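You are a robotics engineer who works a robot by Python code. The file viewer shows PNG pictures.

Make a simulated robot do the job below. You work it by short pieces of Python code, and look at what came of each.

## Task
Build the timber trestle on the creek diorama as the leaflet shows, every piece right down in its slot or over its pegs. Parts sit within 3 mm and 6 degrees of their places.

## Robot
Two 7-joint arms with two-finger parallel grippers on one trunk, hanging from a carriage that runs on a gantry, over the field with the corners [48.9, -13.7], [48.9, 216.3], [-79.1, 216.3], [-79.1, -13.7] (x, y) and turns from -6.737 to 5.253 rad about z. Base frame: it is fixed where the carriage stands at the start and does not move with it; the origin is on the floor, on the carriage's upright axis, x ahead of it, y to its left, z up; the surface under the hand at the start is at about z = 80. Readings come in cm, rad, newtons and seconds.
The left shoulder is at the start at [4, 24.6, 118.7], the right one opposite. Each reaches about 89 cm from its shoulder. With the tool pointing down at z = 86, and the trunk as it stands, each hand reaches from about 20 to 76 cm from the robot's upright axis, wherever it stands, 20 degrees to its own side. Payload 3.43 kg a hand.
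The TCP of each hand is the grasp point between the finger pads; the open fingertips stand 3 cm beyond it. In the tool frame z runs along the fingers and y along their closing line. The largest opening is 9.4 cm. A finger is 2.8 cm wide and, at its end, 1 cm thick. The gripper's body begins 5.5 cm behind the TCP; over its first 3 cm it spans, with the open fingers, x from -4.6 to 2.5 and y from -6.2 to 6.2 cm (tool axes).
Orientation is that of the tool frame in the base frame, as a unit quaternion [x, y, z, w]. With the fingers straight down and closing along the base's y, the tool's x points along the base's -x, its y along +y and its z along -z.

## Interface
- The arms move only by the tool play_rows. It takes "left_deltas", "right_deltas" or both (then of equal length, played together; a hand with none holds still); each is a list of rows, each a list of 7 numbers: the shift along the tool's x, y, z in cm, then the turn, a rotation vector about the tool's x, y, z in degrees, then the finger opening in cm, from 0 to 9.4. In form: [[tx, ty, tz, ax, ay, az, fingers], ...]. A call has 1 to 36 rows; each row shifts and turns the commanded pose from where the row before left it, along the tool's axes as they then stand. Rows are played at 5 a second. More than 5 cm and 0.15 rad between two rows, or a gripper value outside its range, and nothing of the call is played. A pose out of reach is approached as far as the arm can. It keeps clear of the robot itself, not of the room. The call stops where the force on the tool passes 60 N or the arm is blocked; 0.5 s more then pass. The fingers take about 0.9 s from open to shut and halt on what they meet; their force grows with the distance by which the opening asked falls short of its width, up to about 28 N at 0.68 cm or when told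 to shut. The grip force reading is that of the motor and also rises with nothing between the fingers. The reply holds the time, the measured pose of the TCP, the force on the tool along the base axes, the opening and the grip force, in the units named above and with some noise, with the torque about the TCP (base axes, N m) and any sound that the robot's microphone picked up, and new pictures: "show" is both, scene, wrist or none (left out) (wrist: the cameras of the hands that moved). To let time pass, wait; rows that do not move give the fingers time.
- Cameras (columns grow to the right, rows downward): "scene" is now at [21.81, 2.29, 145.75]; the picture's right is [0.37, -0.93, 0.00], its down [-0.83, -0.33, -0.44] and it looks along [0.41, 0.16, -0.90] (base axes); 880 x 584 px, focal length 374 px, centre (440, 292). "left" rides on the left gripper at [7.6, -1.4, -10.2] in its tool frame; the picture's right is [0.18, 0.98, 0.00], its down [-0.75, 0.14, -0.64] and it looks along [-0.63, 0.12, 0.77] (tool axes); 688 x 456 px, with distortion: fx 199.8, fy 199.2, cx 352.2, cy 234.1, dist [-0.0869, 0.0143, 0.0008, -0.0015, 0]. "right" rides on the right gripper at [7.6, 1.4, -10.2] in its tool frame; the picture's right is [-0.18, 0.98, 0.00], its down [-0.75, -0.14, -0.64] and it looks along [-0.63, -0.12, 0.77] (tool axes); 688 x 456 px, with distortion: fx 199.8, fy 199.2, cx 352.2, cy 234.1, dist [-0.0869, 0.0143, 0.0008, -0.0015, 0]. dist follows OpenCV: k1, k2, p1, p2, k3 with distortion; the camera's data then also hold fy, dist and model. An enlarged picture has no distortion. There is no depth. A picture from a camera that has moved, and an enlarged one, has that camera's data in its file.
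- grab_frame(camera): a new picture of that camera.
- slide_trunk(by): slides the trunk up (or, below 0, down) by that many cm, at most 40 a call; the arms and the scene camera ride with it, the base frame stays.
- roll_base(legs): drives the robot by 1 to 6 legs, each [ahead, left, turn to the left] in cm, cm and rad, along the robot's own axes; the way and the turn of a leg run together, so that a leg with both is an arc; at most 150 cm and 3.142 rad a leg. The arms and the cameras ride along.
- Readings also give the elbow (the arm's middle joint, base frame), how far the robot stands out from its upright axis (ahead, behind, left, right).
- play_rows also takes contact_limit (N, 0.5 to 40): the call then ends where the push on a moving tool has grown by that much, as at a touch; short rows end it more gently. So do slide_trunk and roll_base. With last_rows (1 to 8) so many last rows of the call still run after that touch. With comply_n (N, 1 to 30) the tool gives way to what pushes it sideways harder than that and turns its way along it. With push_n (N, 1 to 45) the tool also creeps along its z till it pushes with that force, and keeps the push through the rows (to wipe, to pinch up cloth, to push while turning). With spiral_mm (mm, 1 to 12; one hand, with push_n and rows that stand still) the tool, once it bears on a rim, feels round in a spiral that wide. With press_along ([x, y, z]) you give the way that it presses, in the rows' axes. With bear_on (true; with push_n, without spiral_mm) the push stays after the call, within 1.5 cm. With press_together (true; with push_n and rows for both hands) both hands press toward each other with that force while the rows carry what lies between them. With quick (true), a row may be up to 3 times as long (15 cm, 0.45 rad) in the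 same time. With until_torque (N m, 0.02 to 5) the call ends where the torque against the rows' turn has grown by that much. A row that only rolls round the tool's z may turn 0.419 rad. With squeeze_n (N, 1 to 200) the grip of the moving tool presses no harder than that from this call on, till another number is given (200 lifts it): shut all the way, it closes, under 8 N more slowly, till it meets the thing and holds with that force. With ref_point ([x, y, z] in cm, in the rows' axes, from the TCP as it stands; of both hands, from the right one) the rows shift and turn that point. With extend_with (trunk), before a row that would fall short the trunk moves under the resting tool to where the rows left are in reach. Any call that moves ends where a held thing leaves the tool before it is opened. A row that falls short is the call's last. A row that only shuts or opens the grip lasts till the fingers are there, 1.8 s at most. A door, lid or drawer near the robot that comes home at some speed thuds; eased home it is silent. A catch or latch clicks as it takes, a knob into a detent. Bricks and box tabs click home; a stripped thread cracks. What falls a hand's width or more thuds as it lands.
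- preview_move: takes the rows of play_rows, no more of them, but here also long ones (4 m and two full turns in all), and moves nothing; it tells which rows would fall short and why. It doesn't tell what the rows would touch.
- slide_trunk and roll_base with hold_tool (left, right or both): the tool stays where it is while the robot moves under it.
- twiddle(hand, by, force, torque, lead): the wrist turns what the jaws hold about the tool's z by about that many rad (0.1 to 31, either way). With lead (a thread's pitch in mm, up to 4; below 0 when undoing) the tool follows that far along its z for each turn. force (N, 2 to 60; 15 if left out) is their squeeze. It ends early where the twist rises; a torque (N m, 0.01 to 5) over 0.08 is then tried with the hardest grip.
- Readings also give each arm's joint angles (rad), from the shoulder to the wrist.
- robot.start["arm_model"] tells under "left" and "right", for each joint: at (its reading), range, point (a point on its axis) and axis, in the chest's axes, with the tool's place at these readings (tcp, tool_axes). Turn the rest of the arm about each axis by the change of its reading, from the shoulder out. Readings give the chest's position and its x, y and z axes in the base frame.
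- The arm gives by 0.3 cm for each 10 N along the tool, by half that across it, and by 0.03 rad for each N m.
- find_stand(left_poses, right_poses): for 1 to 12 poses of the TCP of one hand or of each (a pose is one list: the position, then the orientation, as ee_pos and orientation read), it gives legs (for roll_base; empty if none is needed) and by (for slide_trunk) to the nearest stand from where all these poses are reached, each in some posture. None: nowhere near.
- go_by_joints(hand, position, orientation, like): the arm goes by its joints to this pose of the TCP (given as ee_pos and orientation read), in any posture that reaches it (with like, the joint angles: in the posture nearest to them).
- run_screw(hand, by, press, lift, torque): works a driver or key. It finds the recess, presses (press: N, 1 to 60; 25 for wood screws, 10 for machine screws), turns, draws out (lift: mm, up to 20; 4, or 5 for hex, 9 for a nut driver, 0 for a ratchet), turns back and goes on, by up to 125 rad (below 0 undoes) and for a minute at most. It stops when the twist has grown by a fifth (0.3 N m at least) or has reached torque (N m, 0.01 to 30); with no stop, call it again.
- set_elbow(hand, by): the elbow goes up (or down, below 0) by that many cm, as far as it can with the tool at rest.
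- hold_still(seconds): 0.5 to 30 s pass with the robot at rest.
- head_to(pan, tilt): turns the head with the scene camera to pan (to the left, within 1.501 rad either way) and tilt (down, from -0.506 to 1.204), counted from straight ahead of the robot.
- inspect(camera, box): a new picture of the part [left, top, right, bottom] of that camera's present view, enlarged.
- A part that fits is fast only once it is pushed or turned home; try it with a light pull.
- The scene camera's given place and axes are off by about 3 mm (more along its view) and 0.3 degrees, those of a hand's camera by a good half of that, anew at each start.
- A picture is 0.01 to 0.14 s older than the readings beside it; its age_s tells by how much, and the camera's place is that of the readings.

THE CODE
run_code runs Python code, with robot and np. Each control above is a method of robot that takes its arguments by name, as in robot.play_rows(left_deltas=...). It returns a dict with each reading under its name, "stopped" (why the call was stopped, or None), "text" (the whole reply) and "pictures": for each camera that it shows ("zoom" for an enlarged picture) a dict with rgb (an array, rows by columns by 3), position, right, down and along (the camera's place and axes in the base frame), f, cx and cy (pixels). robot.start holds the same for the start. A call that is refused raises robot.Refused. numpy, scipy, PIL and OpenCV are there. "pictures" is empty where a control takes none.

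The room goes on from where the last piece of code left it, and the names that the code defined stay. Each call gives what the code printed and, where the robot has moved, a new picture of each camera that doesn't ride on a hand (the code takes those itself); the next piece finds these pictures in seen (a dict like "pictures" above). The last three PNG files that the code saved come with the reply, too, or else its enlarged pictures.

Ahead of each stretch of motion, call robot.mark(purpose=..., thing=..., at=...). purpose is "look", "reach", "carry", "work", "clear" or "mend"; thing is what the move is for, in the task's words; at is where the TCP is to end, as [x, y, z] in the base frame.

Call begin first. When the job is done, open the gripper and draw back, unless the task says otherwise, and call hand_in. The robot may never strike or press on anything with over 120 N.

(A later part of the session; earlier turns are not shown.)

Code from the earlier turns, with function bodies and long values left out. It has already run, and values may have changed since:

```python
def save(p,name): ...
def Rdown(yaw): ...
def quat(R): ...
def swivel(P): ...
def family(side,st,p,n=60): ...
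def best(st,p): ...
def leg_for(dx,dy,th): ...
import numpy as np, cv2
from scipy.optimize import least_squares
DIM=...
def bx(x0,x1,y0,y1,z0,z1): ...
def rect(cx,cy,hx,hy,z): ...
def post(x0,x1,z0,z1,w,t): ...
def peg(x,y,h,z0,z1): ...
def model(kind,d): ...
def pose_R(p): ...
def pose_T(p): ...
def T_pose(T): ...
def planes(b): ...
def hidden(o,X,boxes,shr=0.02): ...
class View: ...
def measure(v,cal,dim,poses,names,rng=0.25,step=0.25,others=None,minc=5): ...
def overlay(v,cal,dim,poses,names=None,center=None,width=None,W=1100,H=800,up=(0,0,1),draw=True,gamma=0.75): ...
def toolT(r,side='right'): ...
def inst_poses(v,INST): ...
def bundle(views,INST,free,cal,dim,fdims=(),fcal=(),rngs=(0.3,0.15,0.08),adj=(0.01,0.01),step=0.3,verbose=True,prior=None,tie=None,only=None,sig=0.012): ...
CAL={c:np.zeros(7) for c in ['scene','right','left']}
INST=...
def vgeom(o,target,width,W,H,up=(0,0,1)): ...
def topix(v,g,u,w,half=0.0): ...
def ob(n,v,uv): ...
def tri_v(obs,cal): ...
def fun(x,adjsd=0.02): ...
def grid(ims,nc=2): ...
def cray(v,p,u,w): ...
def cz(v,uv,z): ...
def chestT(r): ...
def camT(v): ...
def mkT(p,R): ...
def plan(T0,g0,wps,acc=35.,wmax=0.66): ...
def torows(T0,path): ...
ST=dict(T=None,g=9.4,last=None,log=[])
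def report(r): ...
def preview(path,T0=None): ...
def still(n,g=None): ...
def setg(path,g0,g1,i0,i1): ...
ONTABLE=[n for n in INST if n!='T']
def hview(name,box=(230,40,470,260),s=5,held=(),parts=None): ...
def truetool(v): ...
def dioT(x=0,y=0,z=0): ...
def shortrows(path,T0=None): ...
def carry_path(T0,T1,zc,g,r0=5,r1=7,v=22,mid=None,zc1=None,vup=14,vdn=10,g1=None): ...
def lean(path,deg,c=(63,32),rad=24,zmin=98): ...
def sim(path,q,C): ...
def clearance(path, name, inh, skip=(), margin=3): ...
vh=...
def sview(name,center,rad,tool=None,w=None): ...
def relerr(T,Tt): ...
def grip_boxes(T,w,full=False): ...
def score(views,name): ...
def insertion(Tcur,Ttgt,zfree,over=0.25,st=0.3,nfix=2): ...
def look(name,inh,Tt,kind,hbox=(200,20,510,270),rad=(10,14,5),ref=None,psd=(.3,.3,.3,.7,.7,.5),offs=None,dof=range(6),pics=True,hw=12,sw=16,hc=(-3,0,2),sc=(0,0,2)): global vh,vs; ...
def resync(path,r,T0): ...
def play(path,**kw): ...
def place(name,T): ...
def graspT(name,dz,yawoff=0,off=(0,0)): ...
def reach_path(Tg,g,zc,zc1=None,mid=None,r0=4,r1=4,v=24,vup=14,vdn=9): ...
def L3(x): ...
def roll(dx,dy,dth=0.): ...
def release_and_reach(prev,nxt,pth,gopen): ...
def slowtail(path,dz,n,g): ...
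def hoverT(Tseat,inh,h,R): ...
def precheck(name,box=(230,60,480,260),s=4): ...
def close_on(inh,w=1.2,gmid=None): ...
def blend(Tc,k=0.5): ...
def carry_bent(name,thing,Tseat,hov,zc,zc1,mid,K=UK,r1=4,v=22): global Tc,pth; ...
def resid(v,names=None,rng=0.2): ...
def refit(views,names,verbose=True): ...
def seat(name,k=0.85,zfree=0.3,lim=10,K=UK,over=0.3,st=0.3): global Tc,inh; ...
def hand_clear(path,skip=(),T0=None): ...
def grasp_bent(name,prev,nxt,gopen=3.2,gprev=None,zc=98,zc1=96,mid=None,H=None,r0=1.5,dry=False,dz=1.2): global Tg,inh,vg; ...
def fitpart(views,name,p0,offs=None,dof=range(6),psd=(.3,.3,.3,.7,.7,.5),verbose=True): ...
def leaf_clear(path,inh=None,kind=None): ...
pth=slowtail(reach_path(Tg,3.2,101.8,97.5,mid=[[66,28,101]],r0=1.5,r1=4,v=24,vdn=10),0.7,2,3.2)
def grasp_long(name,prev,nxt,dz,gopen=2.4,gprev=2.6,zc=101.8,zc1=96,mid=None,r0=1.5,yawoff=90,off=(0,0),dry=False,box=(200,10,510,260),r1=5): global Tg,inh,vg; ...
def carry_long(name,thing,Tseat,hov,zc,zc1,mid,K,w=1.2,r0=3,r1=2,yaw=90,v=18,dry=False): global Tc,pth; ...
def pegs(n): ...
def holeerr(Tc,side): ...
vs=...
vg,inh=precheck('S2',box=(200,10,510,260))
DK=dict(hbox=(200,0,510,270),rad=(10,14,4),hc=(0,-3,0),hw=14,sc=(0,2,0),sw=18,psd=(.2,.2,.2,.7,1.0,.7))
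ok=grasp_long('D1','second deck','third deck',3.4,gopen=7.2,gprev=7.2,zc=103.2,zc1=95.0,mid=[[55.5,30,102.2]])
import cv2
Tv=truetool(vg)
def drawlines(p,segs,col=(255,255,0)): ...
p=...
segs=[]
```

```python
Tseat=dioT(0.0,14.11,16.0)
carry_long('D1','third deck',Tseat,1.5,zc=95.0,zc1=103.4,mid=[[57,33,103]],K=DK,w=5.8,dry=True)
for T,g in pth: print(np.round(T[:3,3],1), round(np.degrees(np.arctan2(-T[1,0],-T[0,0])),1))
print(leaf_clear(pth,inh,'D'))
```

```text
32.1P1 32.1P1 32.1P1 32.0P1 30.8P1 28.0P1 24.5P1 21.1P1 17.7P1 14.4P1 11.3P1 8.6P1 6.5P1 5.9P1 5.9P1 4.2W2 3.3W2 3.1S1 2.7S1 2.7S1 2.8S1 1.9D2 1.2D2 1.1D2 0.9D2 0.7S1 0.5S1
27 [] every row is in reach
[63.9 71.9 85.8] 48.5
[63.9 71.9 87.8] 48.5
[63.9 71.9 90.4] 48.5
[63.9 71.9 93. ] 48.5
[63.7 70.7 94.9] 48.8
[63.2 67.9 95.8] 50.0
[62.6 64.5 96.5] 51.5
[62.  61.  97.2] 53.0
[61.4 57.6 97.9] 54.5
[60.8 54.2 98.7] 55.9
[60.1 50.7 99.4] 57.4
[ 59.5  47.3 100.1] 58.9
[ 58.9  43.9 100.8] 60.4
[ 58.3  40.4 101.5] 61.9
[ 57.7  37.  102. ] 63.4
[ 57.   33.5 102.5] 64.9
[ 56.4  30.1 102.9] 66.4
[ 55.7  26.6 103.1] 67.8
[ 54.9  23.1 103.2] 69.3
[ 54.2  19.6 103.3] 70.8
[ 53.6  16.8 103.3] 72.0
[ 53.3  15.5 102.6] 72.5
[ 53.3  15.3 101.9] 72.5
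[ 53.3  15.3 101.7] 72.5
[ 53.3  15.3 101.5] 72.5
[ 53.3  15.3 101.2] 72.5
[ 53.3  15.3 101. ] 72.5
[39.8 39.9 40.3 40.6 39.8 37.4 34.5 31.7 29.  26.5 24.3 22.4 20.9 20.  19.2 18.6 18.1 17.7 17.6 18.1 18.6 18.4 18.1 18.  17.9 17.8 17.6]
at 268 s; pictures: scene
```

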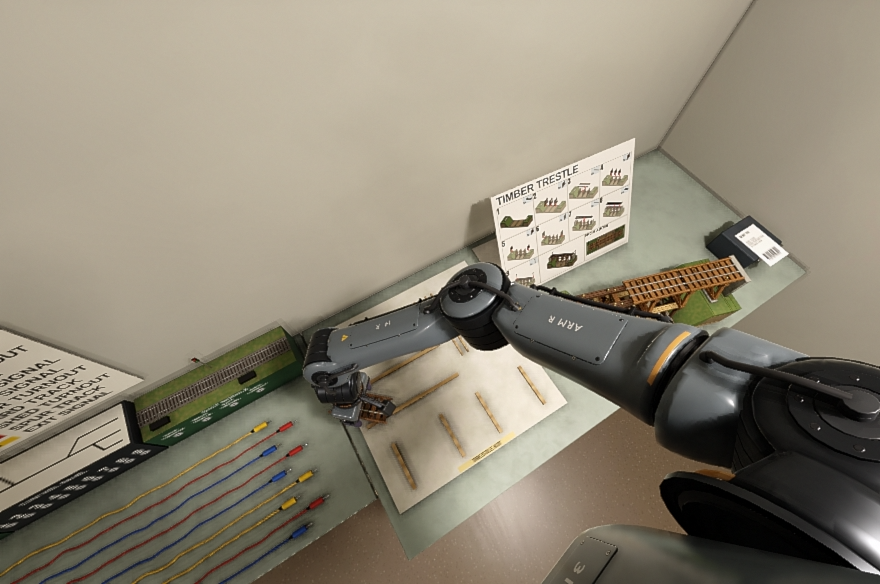

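```python
T=ST['T']@mkT([0,0.05,0.08],np.eye(3))
r=play([(T,0.0)])
vg,inh=precheck('D1',box=(200,10,510,260))
print(r['right_grip_width'])
Tv=truetool(vg)
save(overlay(vg,CAL,DIM,inst_poses(vg,INST),center=(Tv@[0,0,2.5,1])[:3],width=12,W=1200,H=900,up=-Tv[:3,0],gamma=0.6),'a.png')
```

```text
t=268.7 stop=None pos=[64.   71.98 84.85] err=[ 0.12  0.   -0.19] rot=[0.   0.   0.22] F=[-0.3 -0.7 -0.4] M=[-0.02 -0.01  0.02] w=5.77 gf=21.8 q=[ 0.99  0.06 -1.77  0.94 -1.03 -0.33  1.78]
   | right joints allow a turn about the tool's z of: [3.316, -5.236]
adj [ 0.06 -0.24 -0.04  0.33 -0.09  0.11] in tool [0.04 0.03 3.17] tool err (world) [ 0.09 -0.03 -0.15] rot [ 0.11 -0.16 -0.2 ]
5.77
at 269 s; pictures: scene, a.png
```

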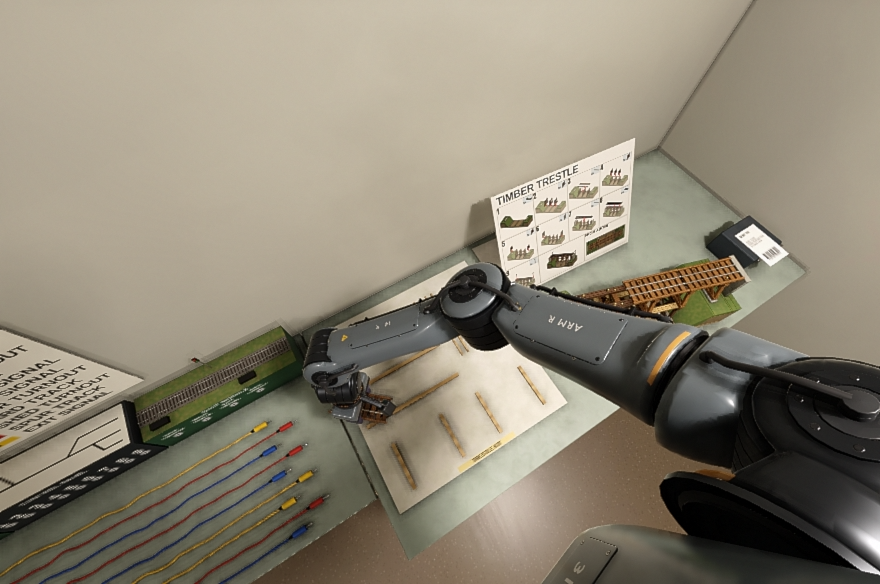

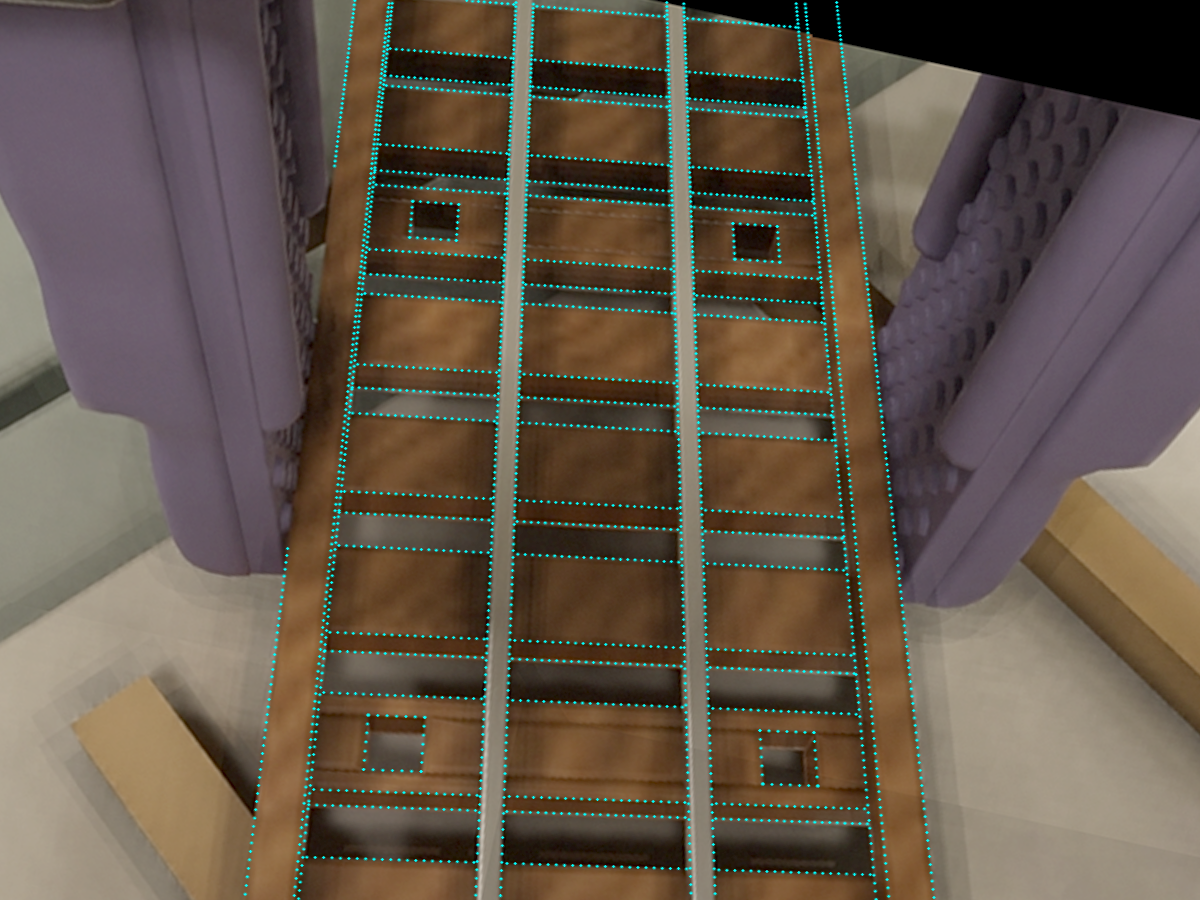

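```python
inh[1,3]=0
Tt=hoverT(Tseat,inh,1.5+0.9,Rdown(INST['dio'][1][3]+90))
pth=slowtail(carry_path(ST['T'],Tt,g=0,zc=95,zc1=103.4,mid=[[57,33,103]],v=17,r0=3,r1=2,vup=11,vdn=7),0.9,4,0)
print(clearance(pth,'D1',inh)); s_,t_=shortrows(pth); print(len(pth),s_,t_[:100])
if not s_:
    robot.mark(purpose='carry',thing='third deck',at=L3(Tt[:3,3]-[0,0,2.4]))
    r=play(pth); ONTABLE.remove('D1')
    Tc=look('D1',inh,Tseat,'D',**DK); print('tool err',relerr(truetool(vh),ST['T']))
    refit([vh,vs],['D3','D2','S1','S2'])
```

```text
32.2P1 32.2P1 32.2P1 32.2P1 31.8P1 30.1P1 27.0P1 23.9P1 20.7P1 17.6P1 14.6P1 11.7P1 9.1P1 7.1P1 6.0P1 5.9P1 5.4W2 3.6W2 3.4W2 2.8S1 2.7S1 2.8S1 2.8S1 1.9D2 1.3D2 1.1D2 0.9D2 0.7S1 0.5S1
29 [] every row is in reach
t=274.9 stop=None pos=[ 53.45  15.29 100.87] err=[ 0.14 -0.04 -0.12] rot=[ 0.02  0.16 -0.12] F=[ 0.1  0.2 -0.5] M=[-0.01  0.   -0.02] w=5.75 gf=22.3 q=[ 1.08  1.74 -1.78  1.91 -0.89 -0.14  0.62]
   | right joints allow a turn about the tool's z of: [2.443, -3.665]
adj [ 0.1  -0.13 -0.16  0.19  0.05  0.17] [-0.01  0.04 -0.02 -0.04 -0.01 -0.06]
    [1428.  493.] [-0.02  0.01 -0.01  0.02  0.09  0.01]
    [1394.  539.] [-0.01  0.01 -0.01  0.03  0.09 -0.04]
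    [1376.  552.] [-0.01  0.01 -0.01 -0.    0.09 -0.05]
err [ 0.05  0.    1.44 -0.09 -0.28 -0.26] sd [0.002, 0.002, 0.004, 0.024, 0.056, 0.102]
tool err [ 0.01 -0.06  0.04  0.19 -0.03  0.06]
D3 [ -0.02 -13.9   16.01  -0.05   0.2   -0.29]
D2 [ 0.08  0.1  16.01  0.06 -0.12  0.02]
S1 [ 1.79  0.04 14.88 -0.    0.16 -0.12]
S2 [-1.8   0.05 14.82  0.13  0.15 -0.06]
at 275 s; pictures: scene, a.png
```

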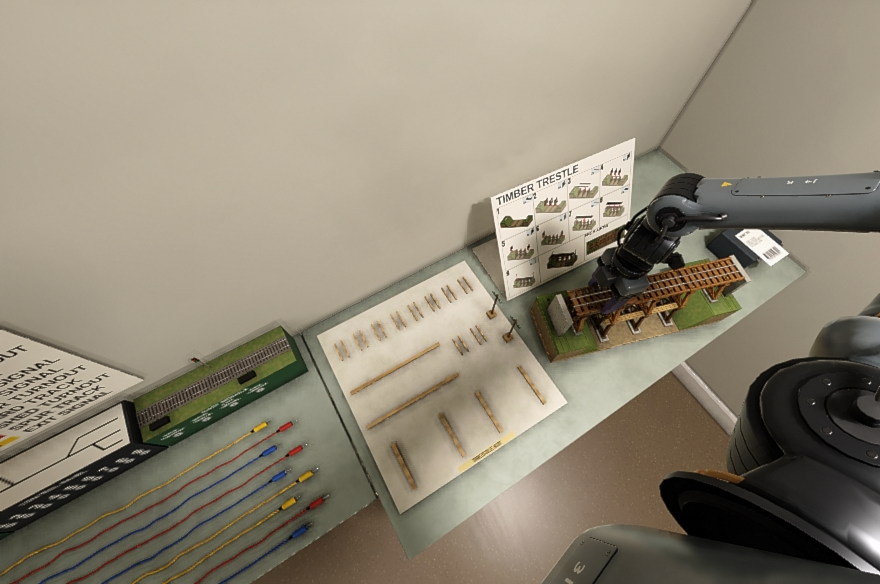

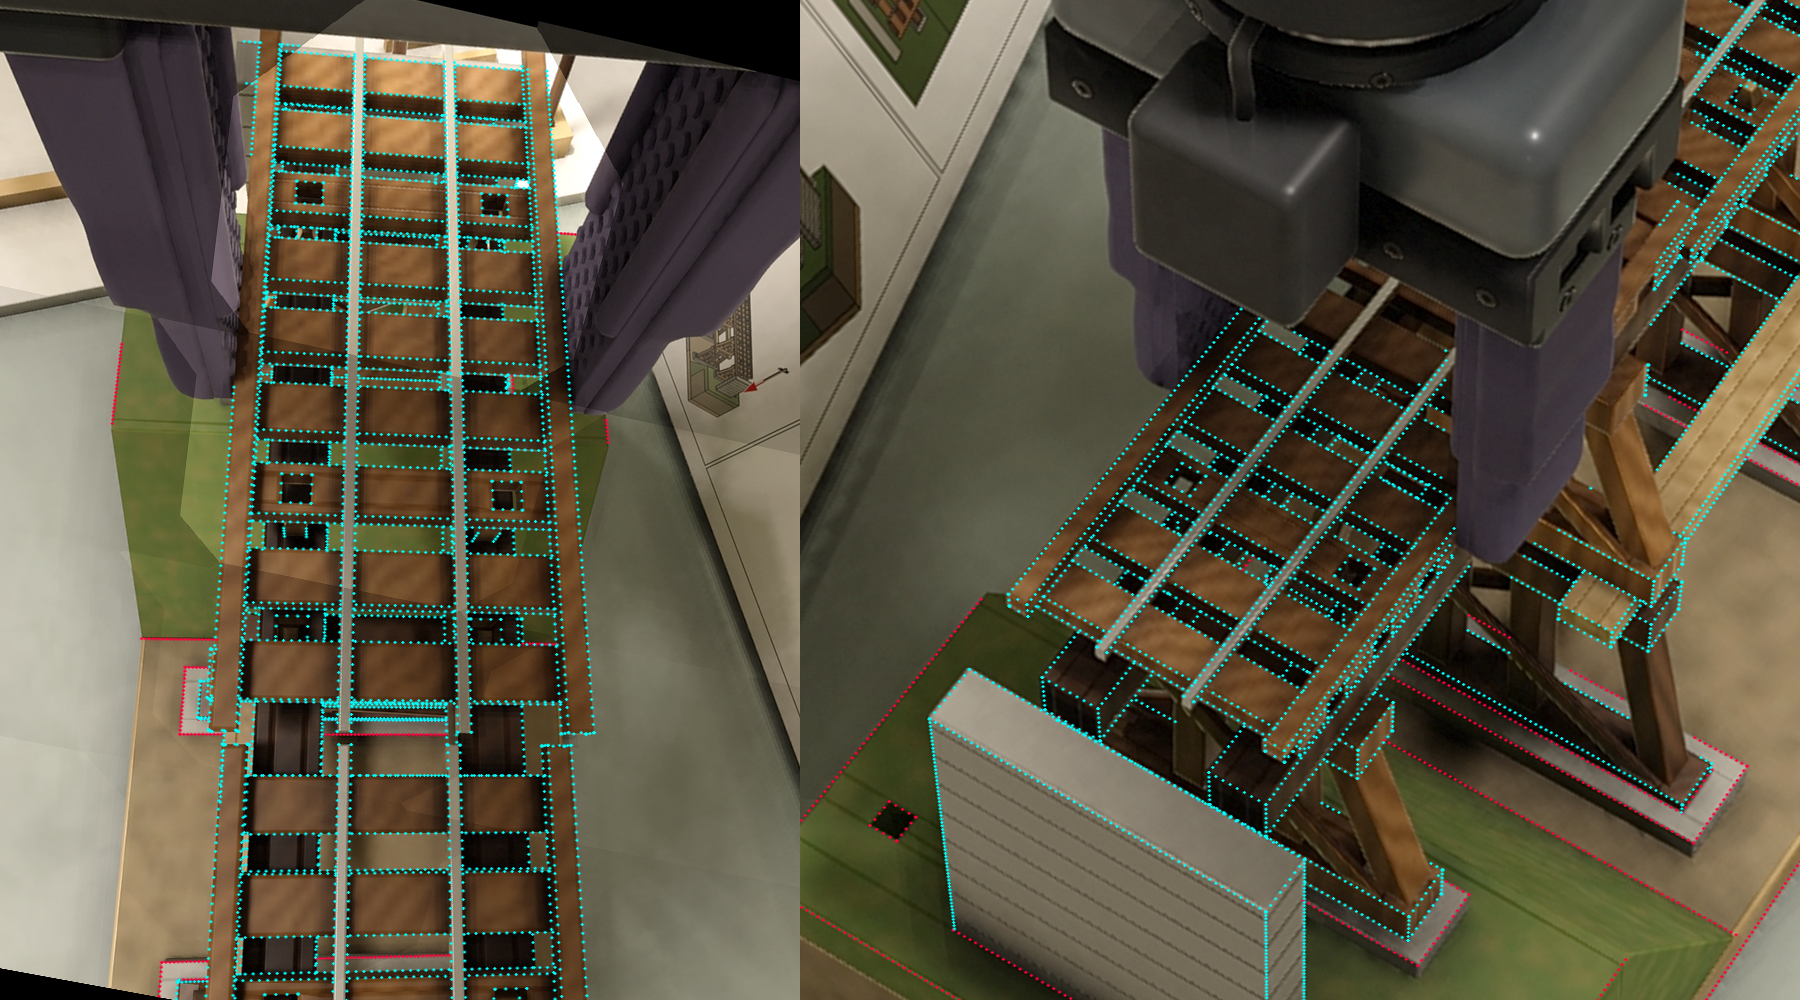

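```python
Tseat=dioT(0.02,14.09,16.0)
robot.mark(purpose='carry',thing='third deck',at=L3(ST['T'][:3,3]-[0,0,1.5]))
seat('D1',k=0.6,zfree=0.35,K=DK,st=0.25,over=0.3,lim=8)
```

```text
t=277.3 stop=stopped in row 8 (right hand): the force on the tool changed by as much as was asked; the commanded pose now lies on the row's line, as far along as the tool got pos=[53.46 15.31 99.52] err=[0.15 0.   0.  ] rot=[-0.06 -0.1   0.22] F=[-0.1 -0.2  0.3] M=[0.07 0.01 0.01] w=5.75 gf=22.0 q=[ 1.06  1.72 -1.8   1.88 -0.84 -0.14  0.61]
   | right joints allow a turn about the tool's z of: [2.269, -3.665]
   | stopped in row 8 (right hand): the force on the tool changed by as much as was asked; the commanded pose now lies on the row's line, as far along as the tool got
adj [ 0.13 -0.02 -0.03  0.1   0.16  0.16] [-0.01  0.04 -0.02 -0.03 -0.01 -0.04]
    [1371.  539.] [ 0.   -0.    0.01  0.11 -0.03 -0.03]
    [1308.  555.] [ 0.    0.    0.01  0.03  0.03 -0.06]
    [979. 399.] [-0.01 -0.09  0.08  0.38  0.3   0.05]
err [ 0.03 -0.03  0.01  0.09 -0.21  0.18] sd [0.002, 0.002, 0.004, 0.025, 0.062, 0.109]
tool err [ 0.03 -0.05  0.01  0.3   0.01 -0.18]
at 277 s; pictures: scene, a.png
```

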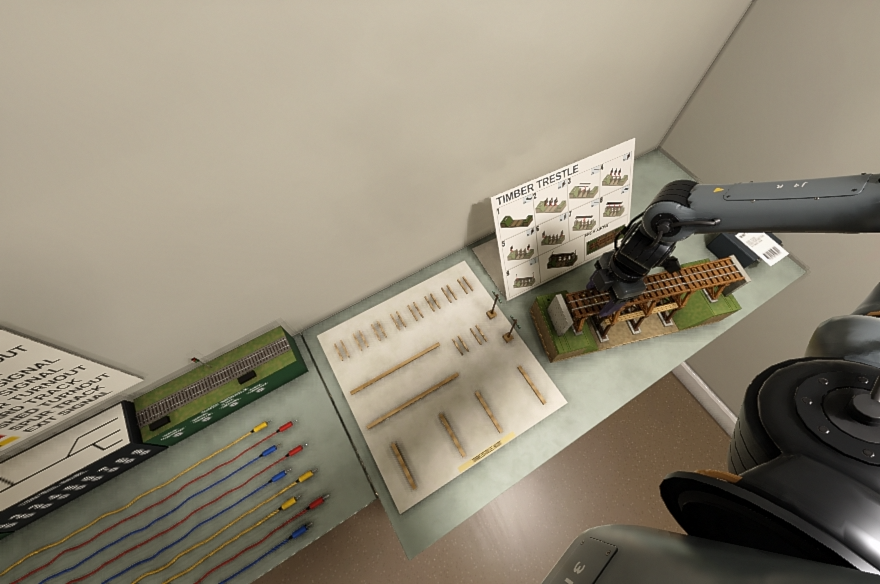

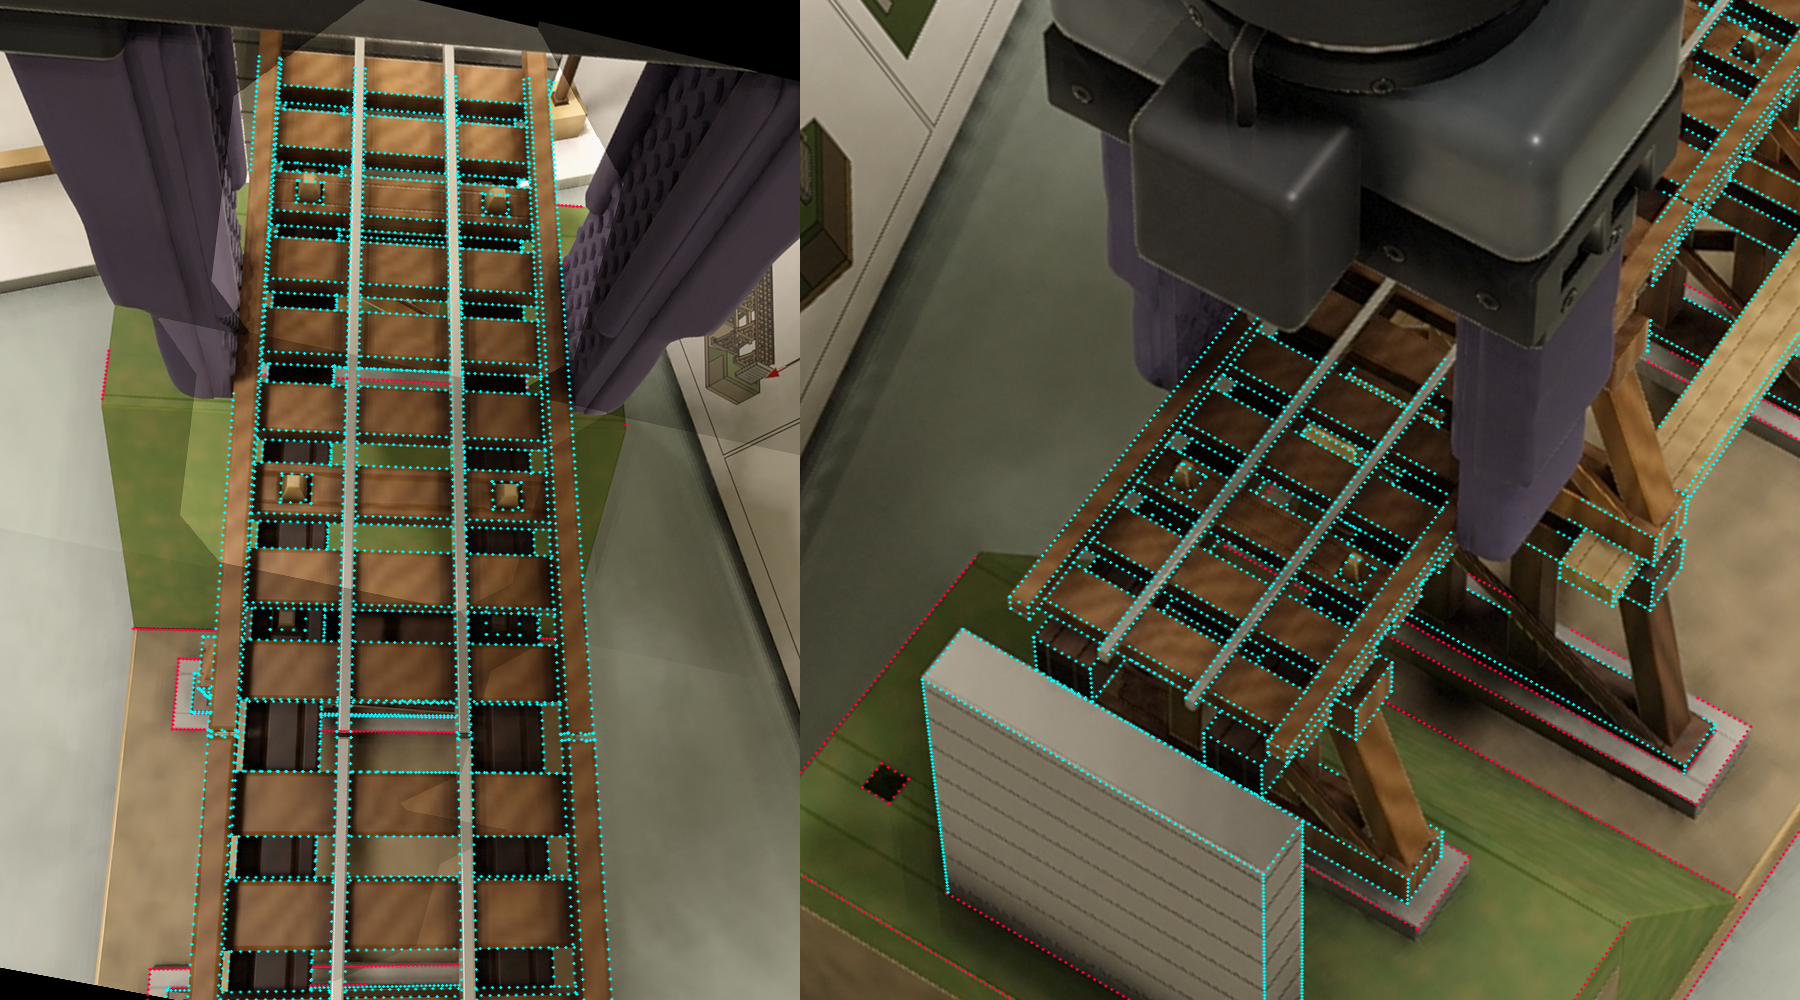

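```python
place('D1',Tc)
print(INST['P1'],INST['P2'])
vP=sview('pp',np.array([63.7,32.4,86.5]),(6,3,7))
a=overlay(vP,CAL,DIM,inst_poses(vP,INST),center=np.array([60,32.4,86.8]),width=9,W=800,H=1100,draw=False,gamma=0.6)
b=overlay(vP,CAL,DIM,inst_poses(vP,INST),center=np.array([67.45,32.4,86.8]),width=9,W=800,H=1100,draw=False,gamma=0.6)
save(dict(rgb=np.hstack([a['rgb'],b['rgb']])),'a.png')
z1=robot.inspect(camera='scene',box=[500,262,545,296])['pictures']['zoom']
z2=robot.inspect(camera='scene',box=[578,215,634,258])['pictures']['zoom']
save(z1,'b.png'); save(z2,'c.png')
m=model('P',DIM); print(type(m), [type(x) for x in m] if isinstance(m,(list,tuple)) else m.keys())
```

```text
['P', array([59.91, 32.47, 80.98, -0.75,  0.  ,  0.  ])] ['P', array([67.42, 32.36, 80.96, -0.53,  0.  ,  0.  ])]
<class 'tuple'> [<class 'numpy.ndarray'>, <class 'list'>]
at 277 s; pictures: a.png, b.png, c.png
```

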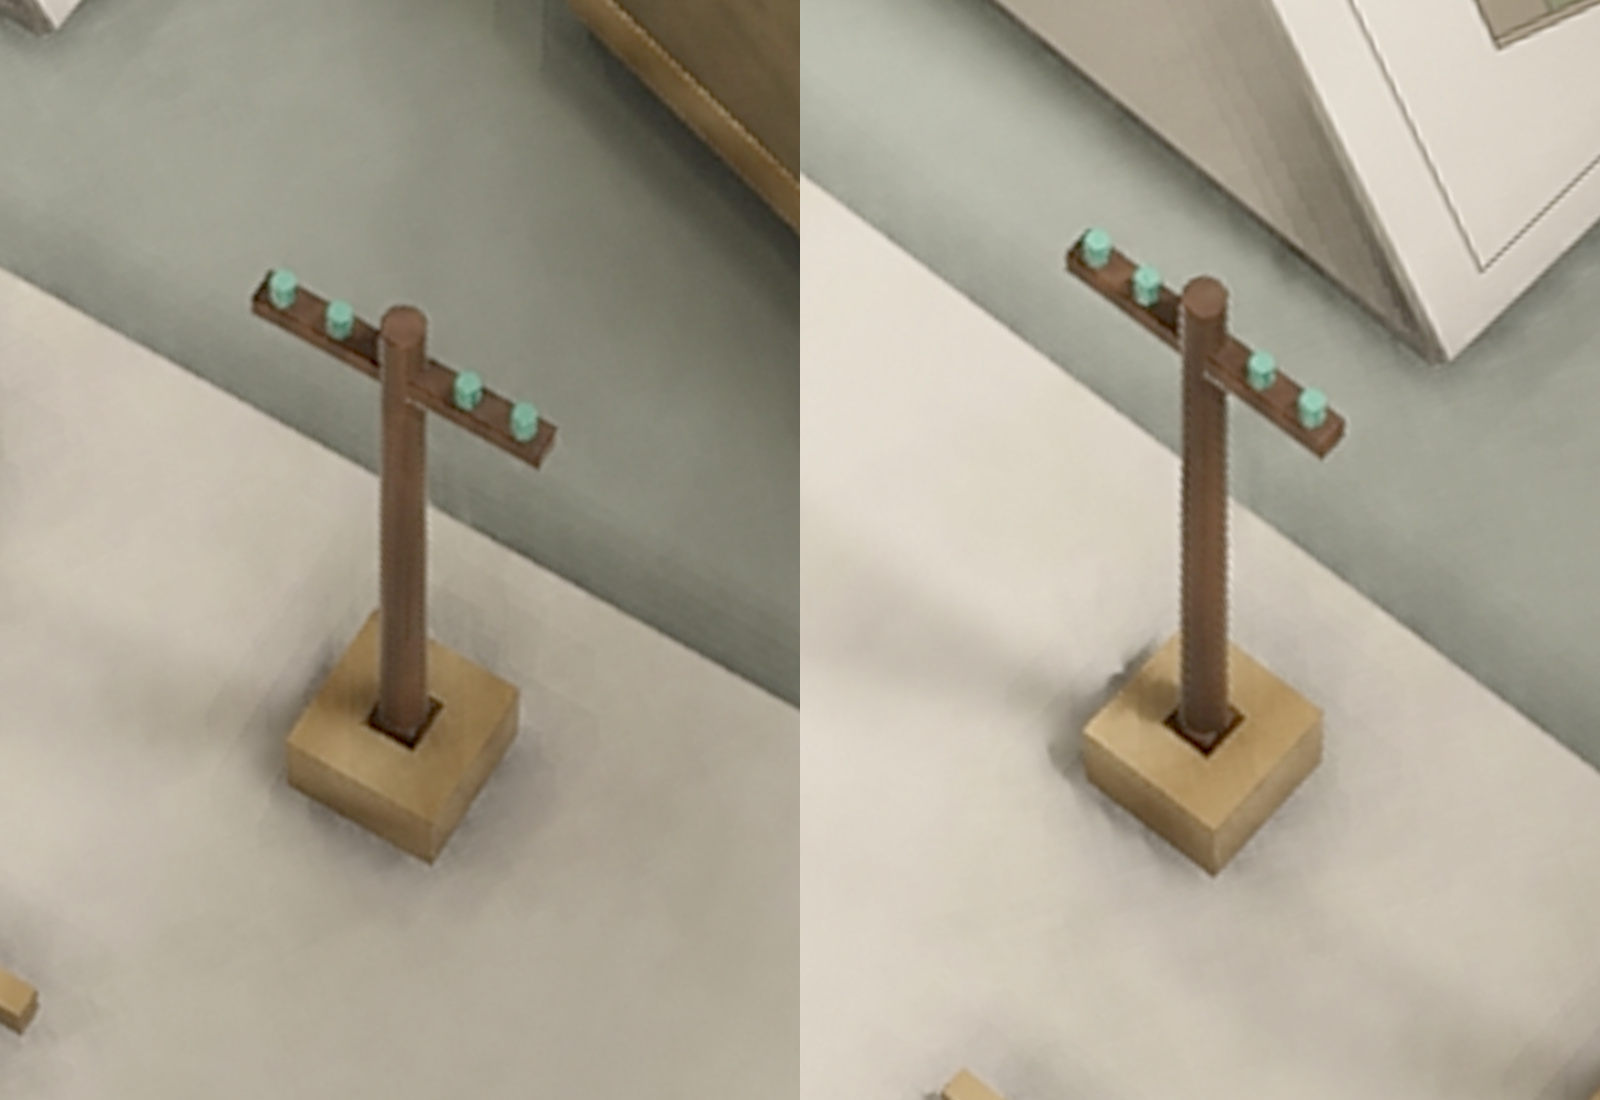

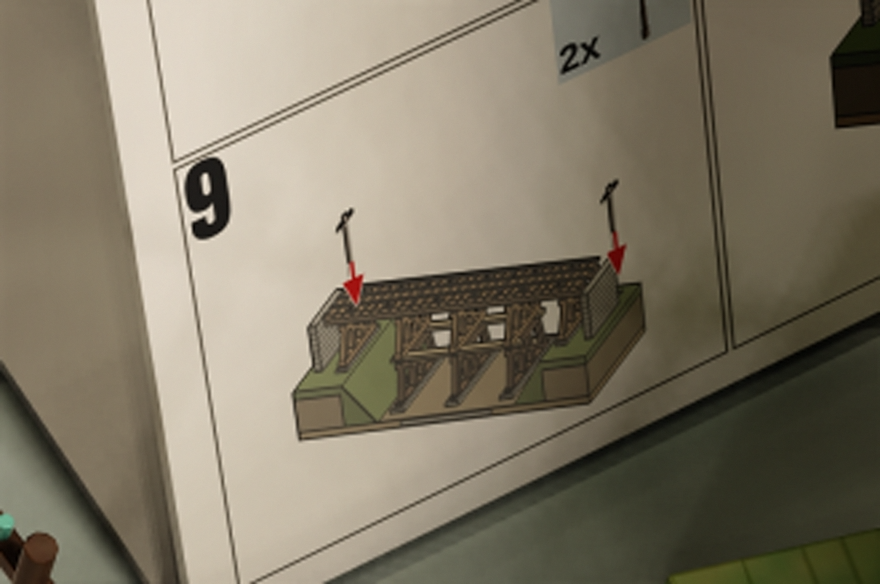

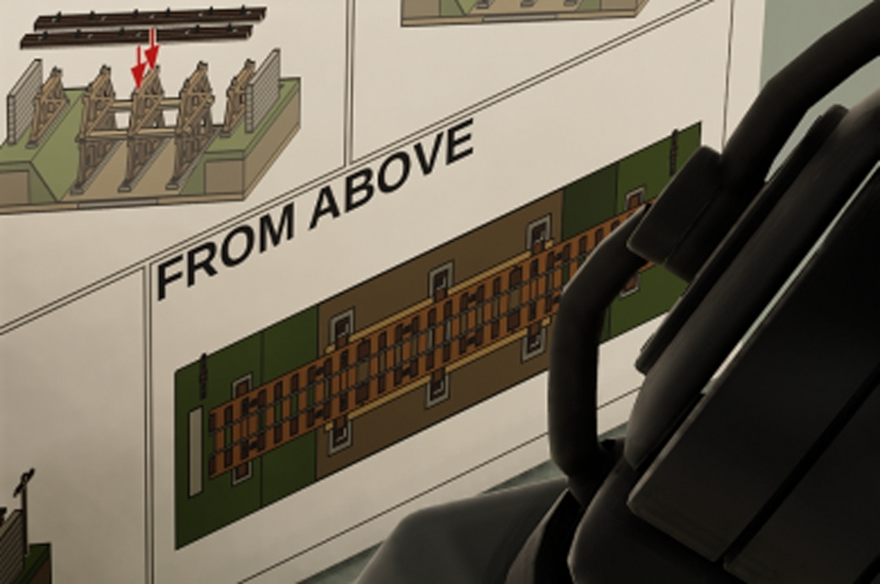

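```python
from scipy.ndimage import map_coordinates, gaussian_filter
PD=dict(H=11.7,r=0.26,ax=1.8,aw=0.175,az0=10.65,az1=11.0,fw=0.27,fh=1.2,bw=1.0,bh=1.2)
def pj(p,X):
    d=np.atleast_2d(X)-p['position']; z=d@p['along']; return np.c_[p['cx']+p['f']*(d@p['right'])/z,p['cy']+p['f']*(d@p['down'])/z]
def boxsil(o,lo,hi,n=8,skip=None,all_=False):
    """sample points + tangents of a box's outline seen from o (part frame)"""
    lo=np.array(lo,float); hi=np.array(hi,float); out=[]
    for a in range(3):
        b,c=[i for i in range(3) if i!=a]
        for sb in (0,1):
            for sc in (0,1):
                vb=(o[b]>hi[b]) if sb else (o[b]<lo[b]); vc=(o[c]>hi[c]) if sc else (o[c]<lo[c])
                if (vb!=vc) or (all_ and vb and vc):
                    m=max(2,int((hi[a]-lo[a])*n))
                    for t in (np.arange(m)+0.5)/m:
                        X=np.zeros(3); X[a]=lo[a]+t*(hi[a]-lo[a]); X[b]=hi[b] if sb else lo[b]; X[c]=hi[c] if sc else lo[c]
                        out.append((X,np.eye(3)[a]))
    return out
def pole_pts(T,p,D,feat,o0=None):
    o=(np.linalg.inv(T)@np.r_[p['position'],1])[:3]; o0=o if o0 is None else o0; out=[]
    n=np.array([-o[1],o[0],0]); n/=np.linalg.norm(n); u=np.array([o[0],o[1],0]); u/=np.linalg.norm(u)
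    if 'shaft' in feat:
        for z in np.arange(*feat['shaft'],0.15):
            for s in (-1,1): out.append((np.array([0,0,z])+s*n*D['r'],np.array([0,0,1.])))
    if 'top' in feat:
        for a in np.linspace(0.15,np.pi-0.15,9): out.append((np.array([0,0,D['H']])+D['r']*(np.cos(a)*n-np.sin(a)*u),-np.sin(a)*n-np.cos(a)*u))
    return out
def fixed_pts(T,p,D,feat,o0):
    out=[]
    if 'arm' in feat:
        ref=boxsil(o0,[-1,-1,-1],[1,1,1],n=0)
    return out
def box_pts(o0,lo0,hi0,lo,hi,keep=None,all_=False,n=8):
    out=[]; lo0=np.array(lo0,float); hi0=np.array(hi0,float); lo=np.array(lo,float); hi=np.array(hi,float)
    for X,t in boxsil(o0,lo0,hi0,n=n,all_=all_):
        if keep is None or keep(X): out.append((lo+(X-lo0)/(hi0-lo0)*(hi-lo),t))
    return out
def all_pts(T,p,D,feat,T0,D0):
    o0=(np.linalg.inv(T0)@np.r_[p['position'],1])[:3]
    out=pole_pts(T,p,D,feat)
    A=lambda D:([-D['ax'],-D['aw']+D.get('ay',0),D['az0']],[D['ax'],D['aw']+D.get('ay',0),D['az1']])
    B=lambda D:([-D['bw'],-D['bw'],0],[D['bw'],D['bw'],D['bh']])
    F=lambda D:([-D['fw'],-D['fw'],D.get('f0',0)],[D['fw'],D['fw'],D['fh']])
    if 'arm' in feat: out+=box_pts(o0,*A(D0),*A(D),keep=feat['arm'])
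    if 'block' in feat: out+=box_pts(o0,*B(D0),*B(D),keep=feat['block'],all_=True)
    if 'foot' in feat: out+=box_pts(o0,*F(D0),*F(D),keep=feat['foot'],n=10)
    X=np.array([x for x,t in out]); t=np.array([t for x,t in out])
    return X@T[:3,:3].T+T[:3,3], t@T[:3,:3].T
def edge_find(p,X,t,rng):
    if '_s' not in p: p['_s']=[gaussian_filter(p['rgb'][...,c].astype(float),1.5) for c in range(3)]
    u=pj(p,X); d=pj(p,X+0.05*t)-u; d/=np.linalg.norm(d,axis=1)[:,None]; n=np.c_[-d[:,1],d[:,0]]
    sc=p['f']/((X-p['position'])@p['along']); s=np.linspace(-1,1,41); off=s[None,:]*rng*sc[:,None]
    G=0
    for ch in p['_s']:
        I=sum(map_coordinates(ch,[u[:,1,None]+off*n[:,1,None]+k*d[:,1,None],u[:,0,None]+off*n[:,0,None]+k*d[:,0,None]],order=1,mode='nearest') for k in (-3,0,3))/3
        G=G+np.gradient(I,axis=1)**2
    G=np.sqrt(G)/(rng/20); Gw=G*np.exp(-0.5*(s/1.2)**2); i=np.argmax(Gw,axis=1); ok=(i>1)&(i<39)&(G[np.arange(len(i)),i]>60)
    o=off[np.arange(len(i)),i]
    return u+o[:,None]*n,n,sc,ok
def fit_pole(views,pose0,D,dims=(),psd=(.3,.3,.1,2,1,1),rngs=(0.25,0.12,0.08,0.06),dsd=0.2,sig=0.02):
    pose=np.array(pose0,float); D=dict(D); Dp=dict(D); psd=np.array(psd)
    for rng in rngs:
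        T0=pose_T(pose); D0=dict(D); M=[]
        for p,feat in views:
            X,t=all_pts(T0,p,D0,feat,T0,D0); M.append(edge_find(p,X,t,rng))
        def res(x):
            T=pose_T(x[:6]); D1=dict(D0); D1.update(zip(dims,x[6:])); r=[]
            for (p,feat),(m,n,sc,ok) in zip(views,M):
                X,t=all_pts(T,p,D1,feat,T0,D0); r.append((((pj(p,X)-m)*n).sum(1)/sc/sig)[ok]*0.5)
            return np.r_[np.concatenate(r),(x[:6]-pose0)/psd,[(x[6+i]-Dp[k])/dsd for i,k in enumerate(dims)]]
        s=least_squares(res,np.r_[pose,[D[k] for k in dims]],loss='soft_l1',f_scale=0.7)
        pose=s.x[:6]; D.update(zip(dims,s.x[6:]))
    sd=np.sqrt(np.diag(np.linalg.inv(s.jac.T@s.jac)))
    print('n',[int(m[3].sum()) for m in M],'of',[len(m[3]) for m in M],'rms',np.round(np.median(np.abs(s.fun))*2*sig,3),'sd',np.round(sd,3))
    return pose,D
def draw_pole(p,pose,D,feat,col=(0,255,255)):
    T=pose_T(pose); X,t=all_pts(T,p,D,feat,T,D); im=np.ascontiguousarray(p['rgb']).copy()
    for u in pj(p,X): cv2.circle(im,(int(u[0]*8),int(u[1]*8)),10,col,-1,cv2.LINE_AA,3)
    o={k:v for k,v in p.items() if k!='_s'}; o['rgb']=im; return o
FS=dict(shaft=(1.8,9.6),top=1,arm=lambda X:abs(X[0])>0.5,block=lambda X:not(X[0]>0.5 and X[1]<-0.5))
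ims=[]; PP={}
for n,pv in (('P1',a),('P2',b)):
    p0=INST[n][1].copy(); p0[2]=80.9
    PP[n],D_=fit_pole([(pv,FS)],p0,PD,dims=('H','r','ax','aw','az0','az1','bw','bh'),psd=(.3,.3,.02,3,.05,.05))
    print(n,PP[n],{k:round(v,3) for k,v in D_.items()}); ims.append(draw_pole(pv,PP[n],D_,FS)['rgb'])
save(dict(rgb=np.hstack(ims)),'a.png')
```

```text
n [273] of [275] rms 0.004 sd [0.01 0.01 0.02 0.26 0.05 0.04 0.06 0.   0.01 0.02 0.07 0.07 0.01 0.04]
P1 [59.92 32.47 80.9  -0.7   0.01  0.  ] {'H': np.float64(11.962), 'r': np.float64(0.251), 'ax': np.float64(1.78), 'aw': np.float64(0.188), 'az0': np.float64(10.716), 'az1': np.float64(11.126), 'fw': 0.27, 'fh': 1.2, 'bw': np.float64(0.999), 'bh': np.float64(1.366)}
n [277] of [281] rms 0.003 sd [0.01 0.01 0.02 0.26 0.05 0.04 0.05 0.   0.02 0.02 0.06 0.06 0.01 0.03]
P2 [67.42 32.37 80.9  -0.72  0.02 -0.01] {'H': np.float64(11.934), 'r': np.float64(0.255), 'ax': np.float64(1.79), 'aw': np.float64(0.185), 'az0': np.float64(10.692), 'az1': np.float64(11.093), 'fw': 0.27, 'fh': 1.2, 'bw': np.float64(1.0), 'bh': np.float64(1.364)}
at 277 s; pictures: a.png
```

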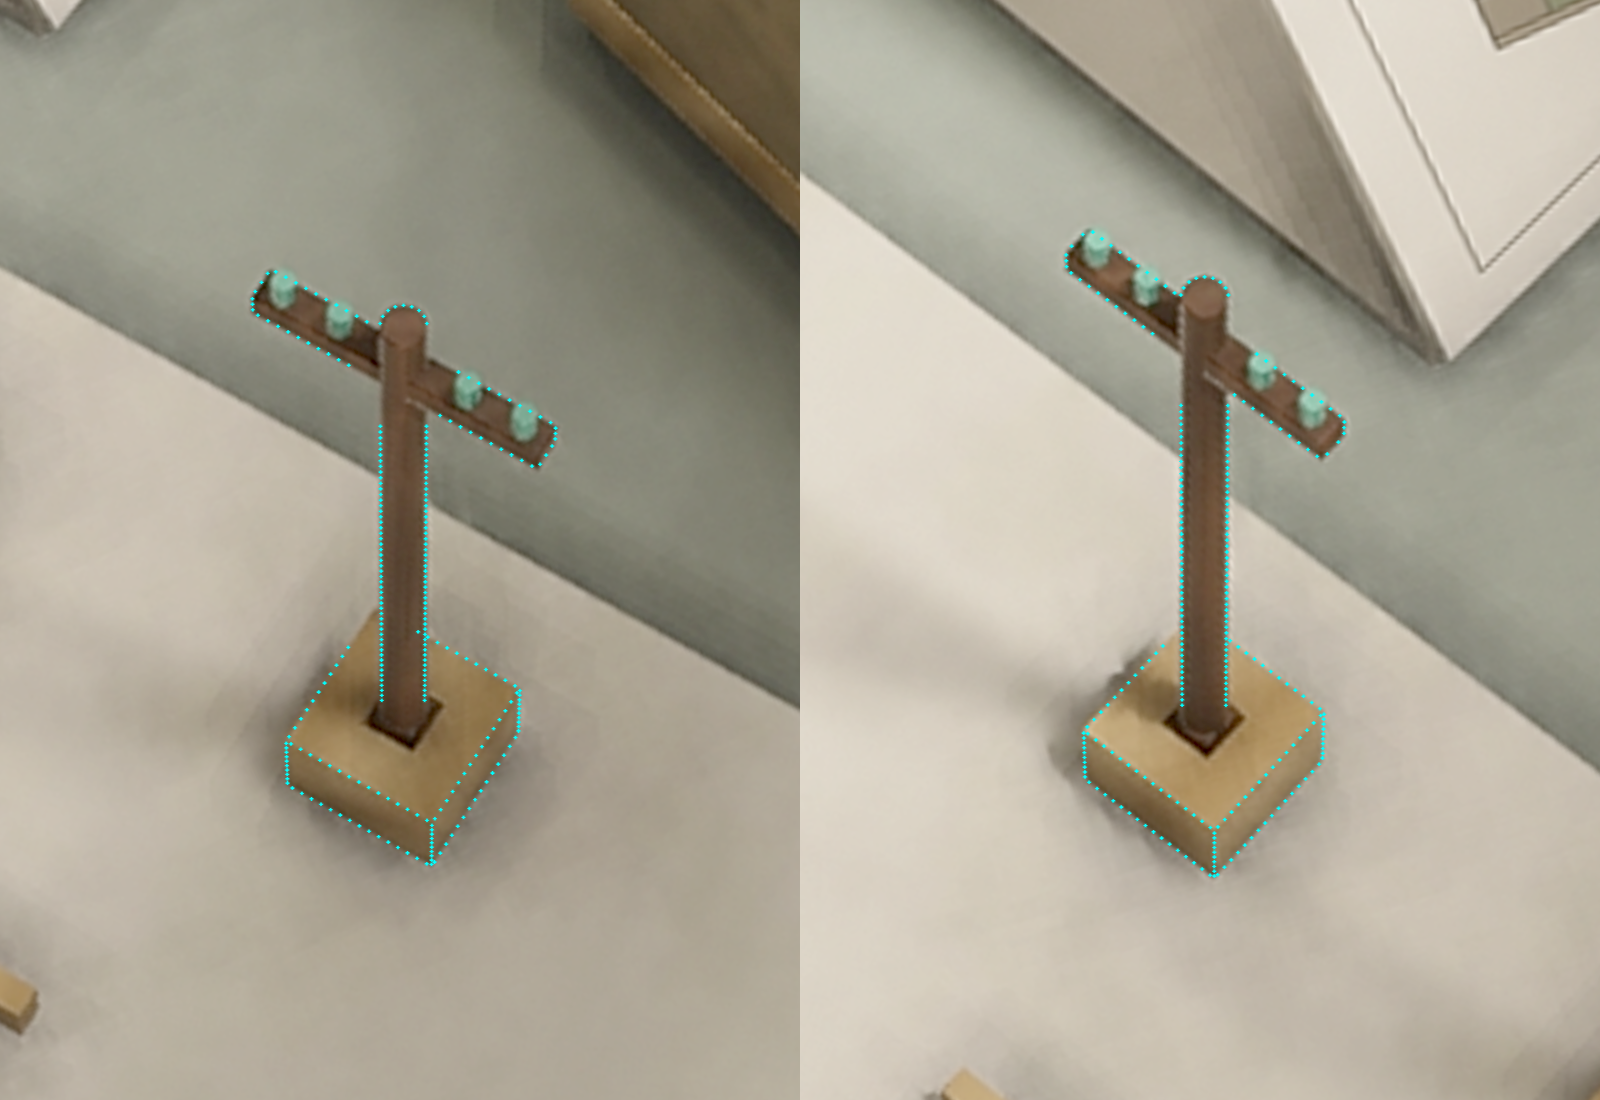

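```python
PD.update(H=11.95,r=0.253,ax=1.785,aw=0.186,az0=10.7,az1=11.11,bh=1.365)
DIM.update(PH=11.95,Paz=10.9,Pr=0.255)
for n in PP: INST[n][1]=np.r_[PP[n][:4],0,0]
grasp_long('P2','third deck','first pole',11.1,gopen=2.0,gprev=7.2,zc=103,zc1=100.5,yawoff=180,dry=True,r1=3)
Tg_=graspT('P2',11.9,yawoff=180)
p_=slowtail(reach_path(Tg_,2.0,103,100.5,r0=1.5,r1=3,v=24,vdn=10),0.8,3,2.0)
for T,g in p_: print(np.round(T[:3,3],1), round(np.degrees(np.arctan2(-T[1,0],-T[0,0])),1))
# whole chain in reach?
yw=INST['dio'][1][3]+180
chain=[p_[i] for i in (2,5,8,11,len(p_)-1)]+[(mkT([67.4,32.4,102],Rdown(179.3)),0),(mkT(dioT(7.5,0,22)[:3,3],Rdown(yw)),0),(mkT(dioT(6,-21.5,22)[:3,3],Rdown(yw)),0),(mkT(dioT(6,-21.5,17.4)[:3,3],Rdown(yw)),0),(mkT(dioT(6,-21.5,23)[:3,3],Rdown(yw)),0),(mkT([59.9,32.5,101],Rdown(179.3)),0),(mkT([59.9,32.5,91.8],Rdown(179.3)),0),(mkT([59.9,32.5,101],Rdown(179.3)),0),(mkT(dioT(6,21.5,22)[:3,3],Rdown(yw)),0),(mkT(dioT(6,21.5,17.4)[:3,3],Rdown(yw)),0)]
print(shortrows(chain))
```

```text
24 every row is in reach
0.7D1 0.9D1 2.1D1 2.3S1 2.2S1 2.0S1 1.9D1 1.7D1 1.6D1 1.8D1 2.3W2 2.9W2 4.0W2 5.1W2 4.9P2 4.5P2 3.4P2 1.6P2 0.8P2 0.7P2 0.7P2 0.7P2 0.7P2 0.7P2
[ 53.3  15.3 100.2] 72.7
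[ 53.4  15.4 102.1] 72.7
[ 54.   16.2 102.8] 76.5
[ 55.   17.3 102.7] 84.1
[ 55.9  18.5 102.5] 91.6
[ 56.9  19.6 102.4] 99.1
[ 57.9  20.8 102.2] 106.7
[ 58.8  22.  102. ] 114.2
[ 59.8  23.1 101.9] 121.7
[ 60.7  24.3 101.7] 129.3
[ 61.7  25.5 101.5] 136.8
[ 62.7  26.6 101.3] 144.3
[ 63.6  27.8 101.2] 151.9
[ 64.6  28.9 101. ] 159.4
[ 65.6  30.1 100.8] 166.9
[ 66.5  31.2 100.4] 174.5
[67.2 32.1 99.3] 179.3
[67.4 32.4 97.3] 179.3
[67.4 32.4 95.4] 179.3
[67.4 32.4 93.5] 179.3
[67.4 32.4 92.8] 179.3
[67.4 32.4 92.5] 179.3
[67.4 32.4 92.3] 179.3
[67.4 32.4 92. ] 179.3
([9], 'right hand would fall short: row 9 (row 9: the arm is stretched; short by 1.5 cm and 0.0 rad; another posture of the arm reaches the last pose; with extend_with the robot looks for a place from which the rows are in reach)')
at 277 s; pictures: scene
```

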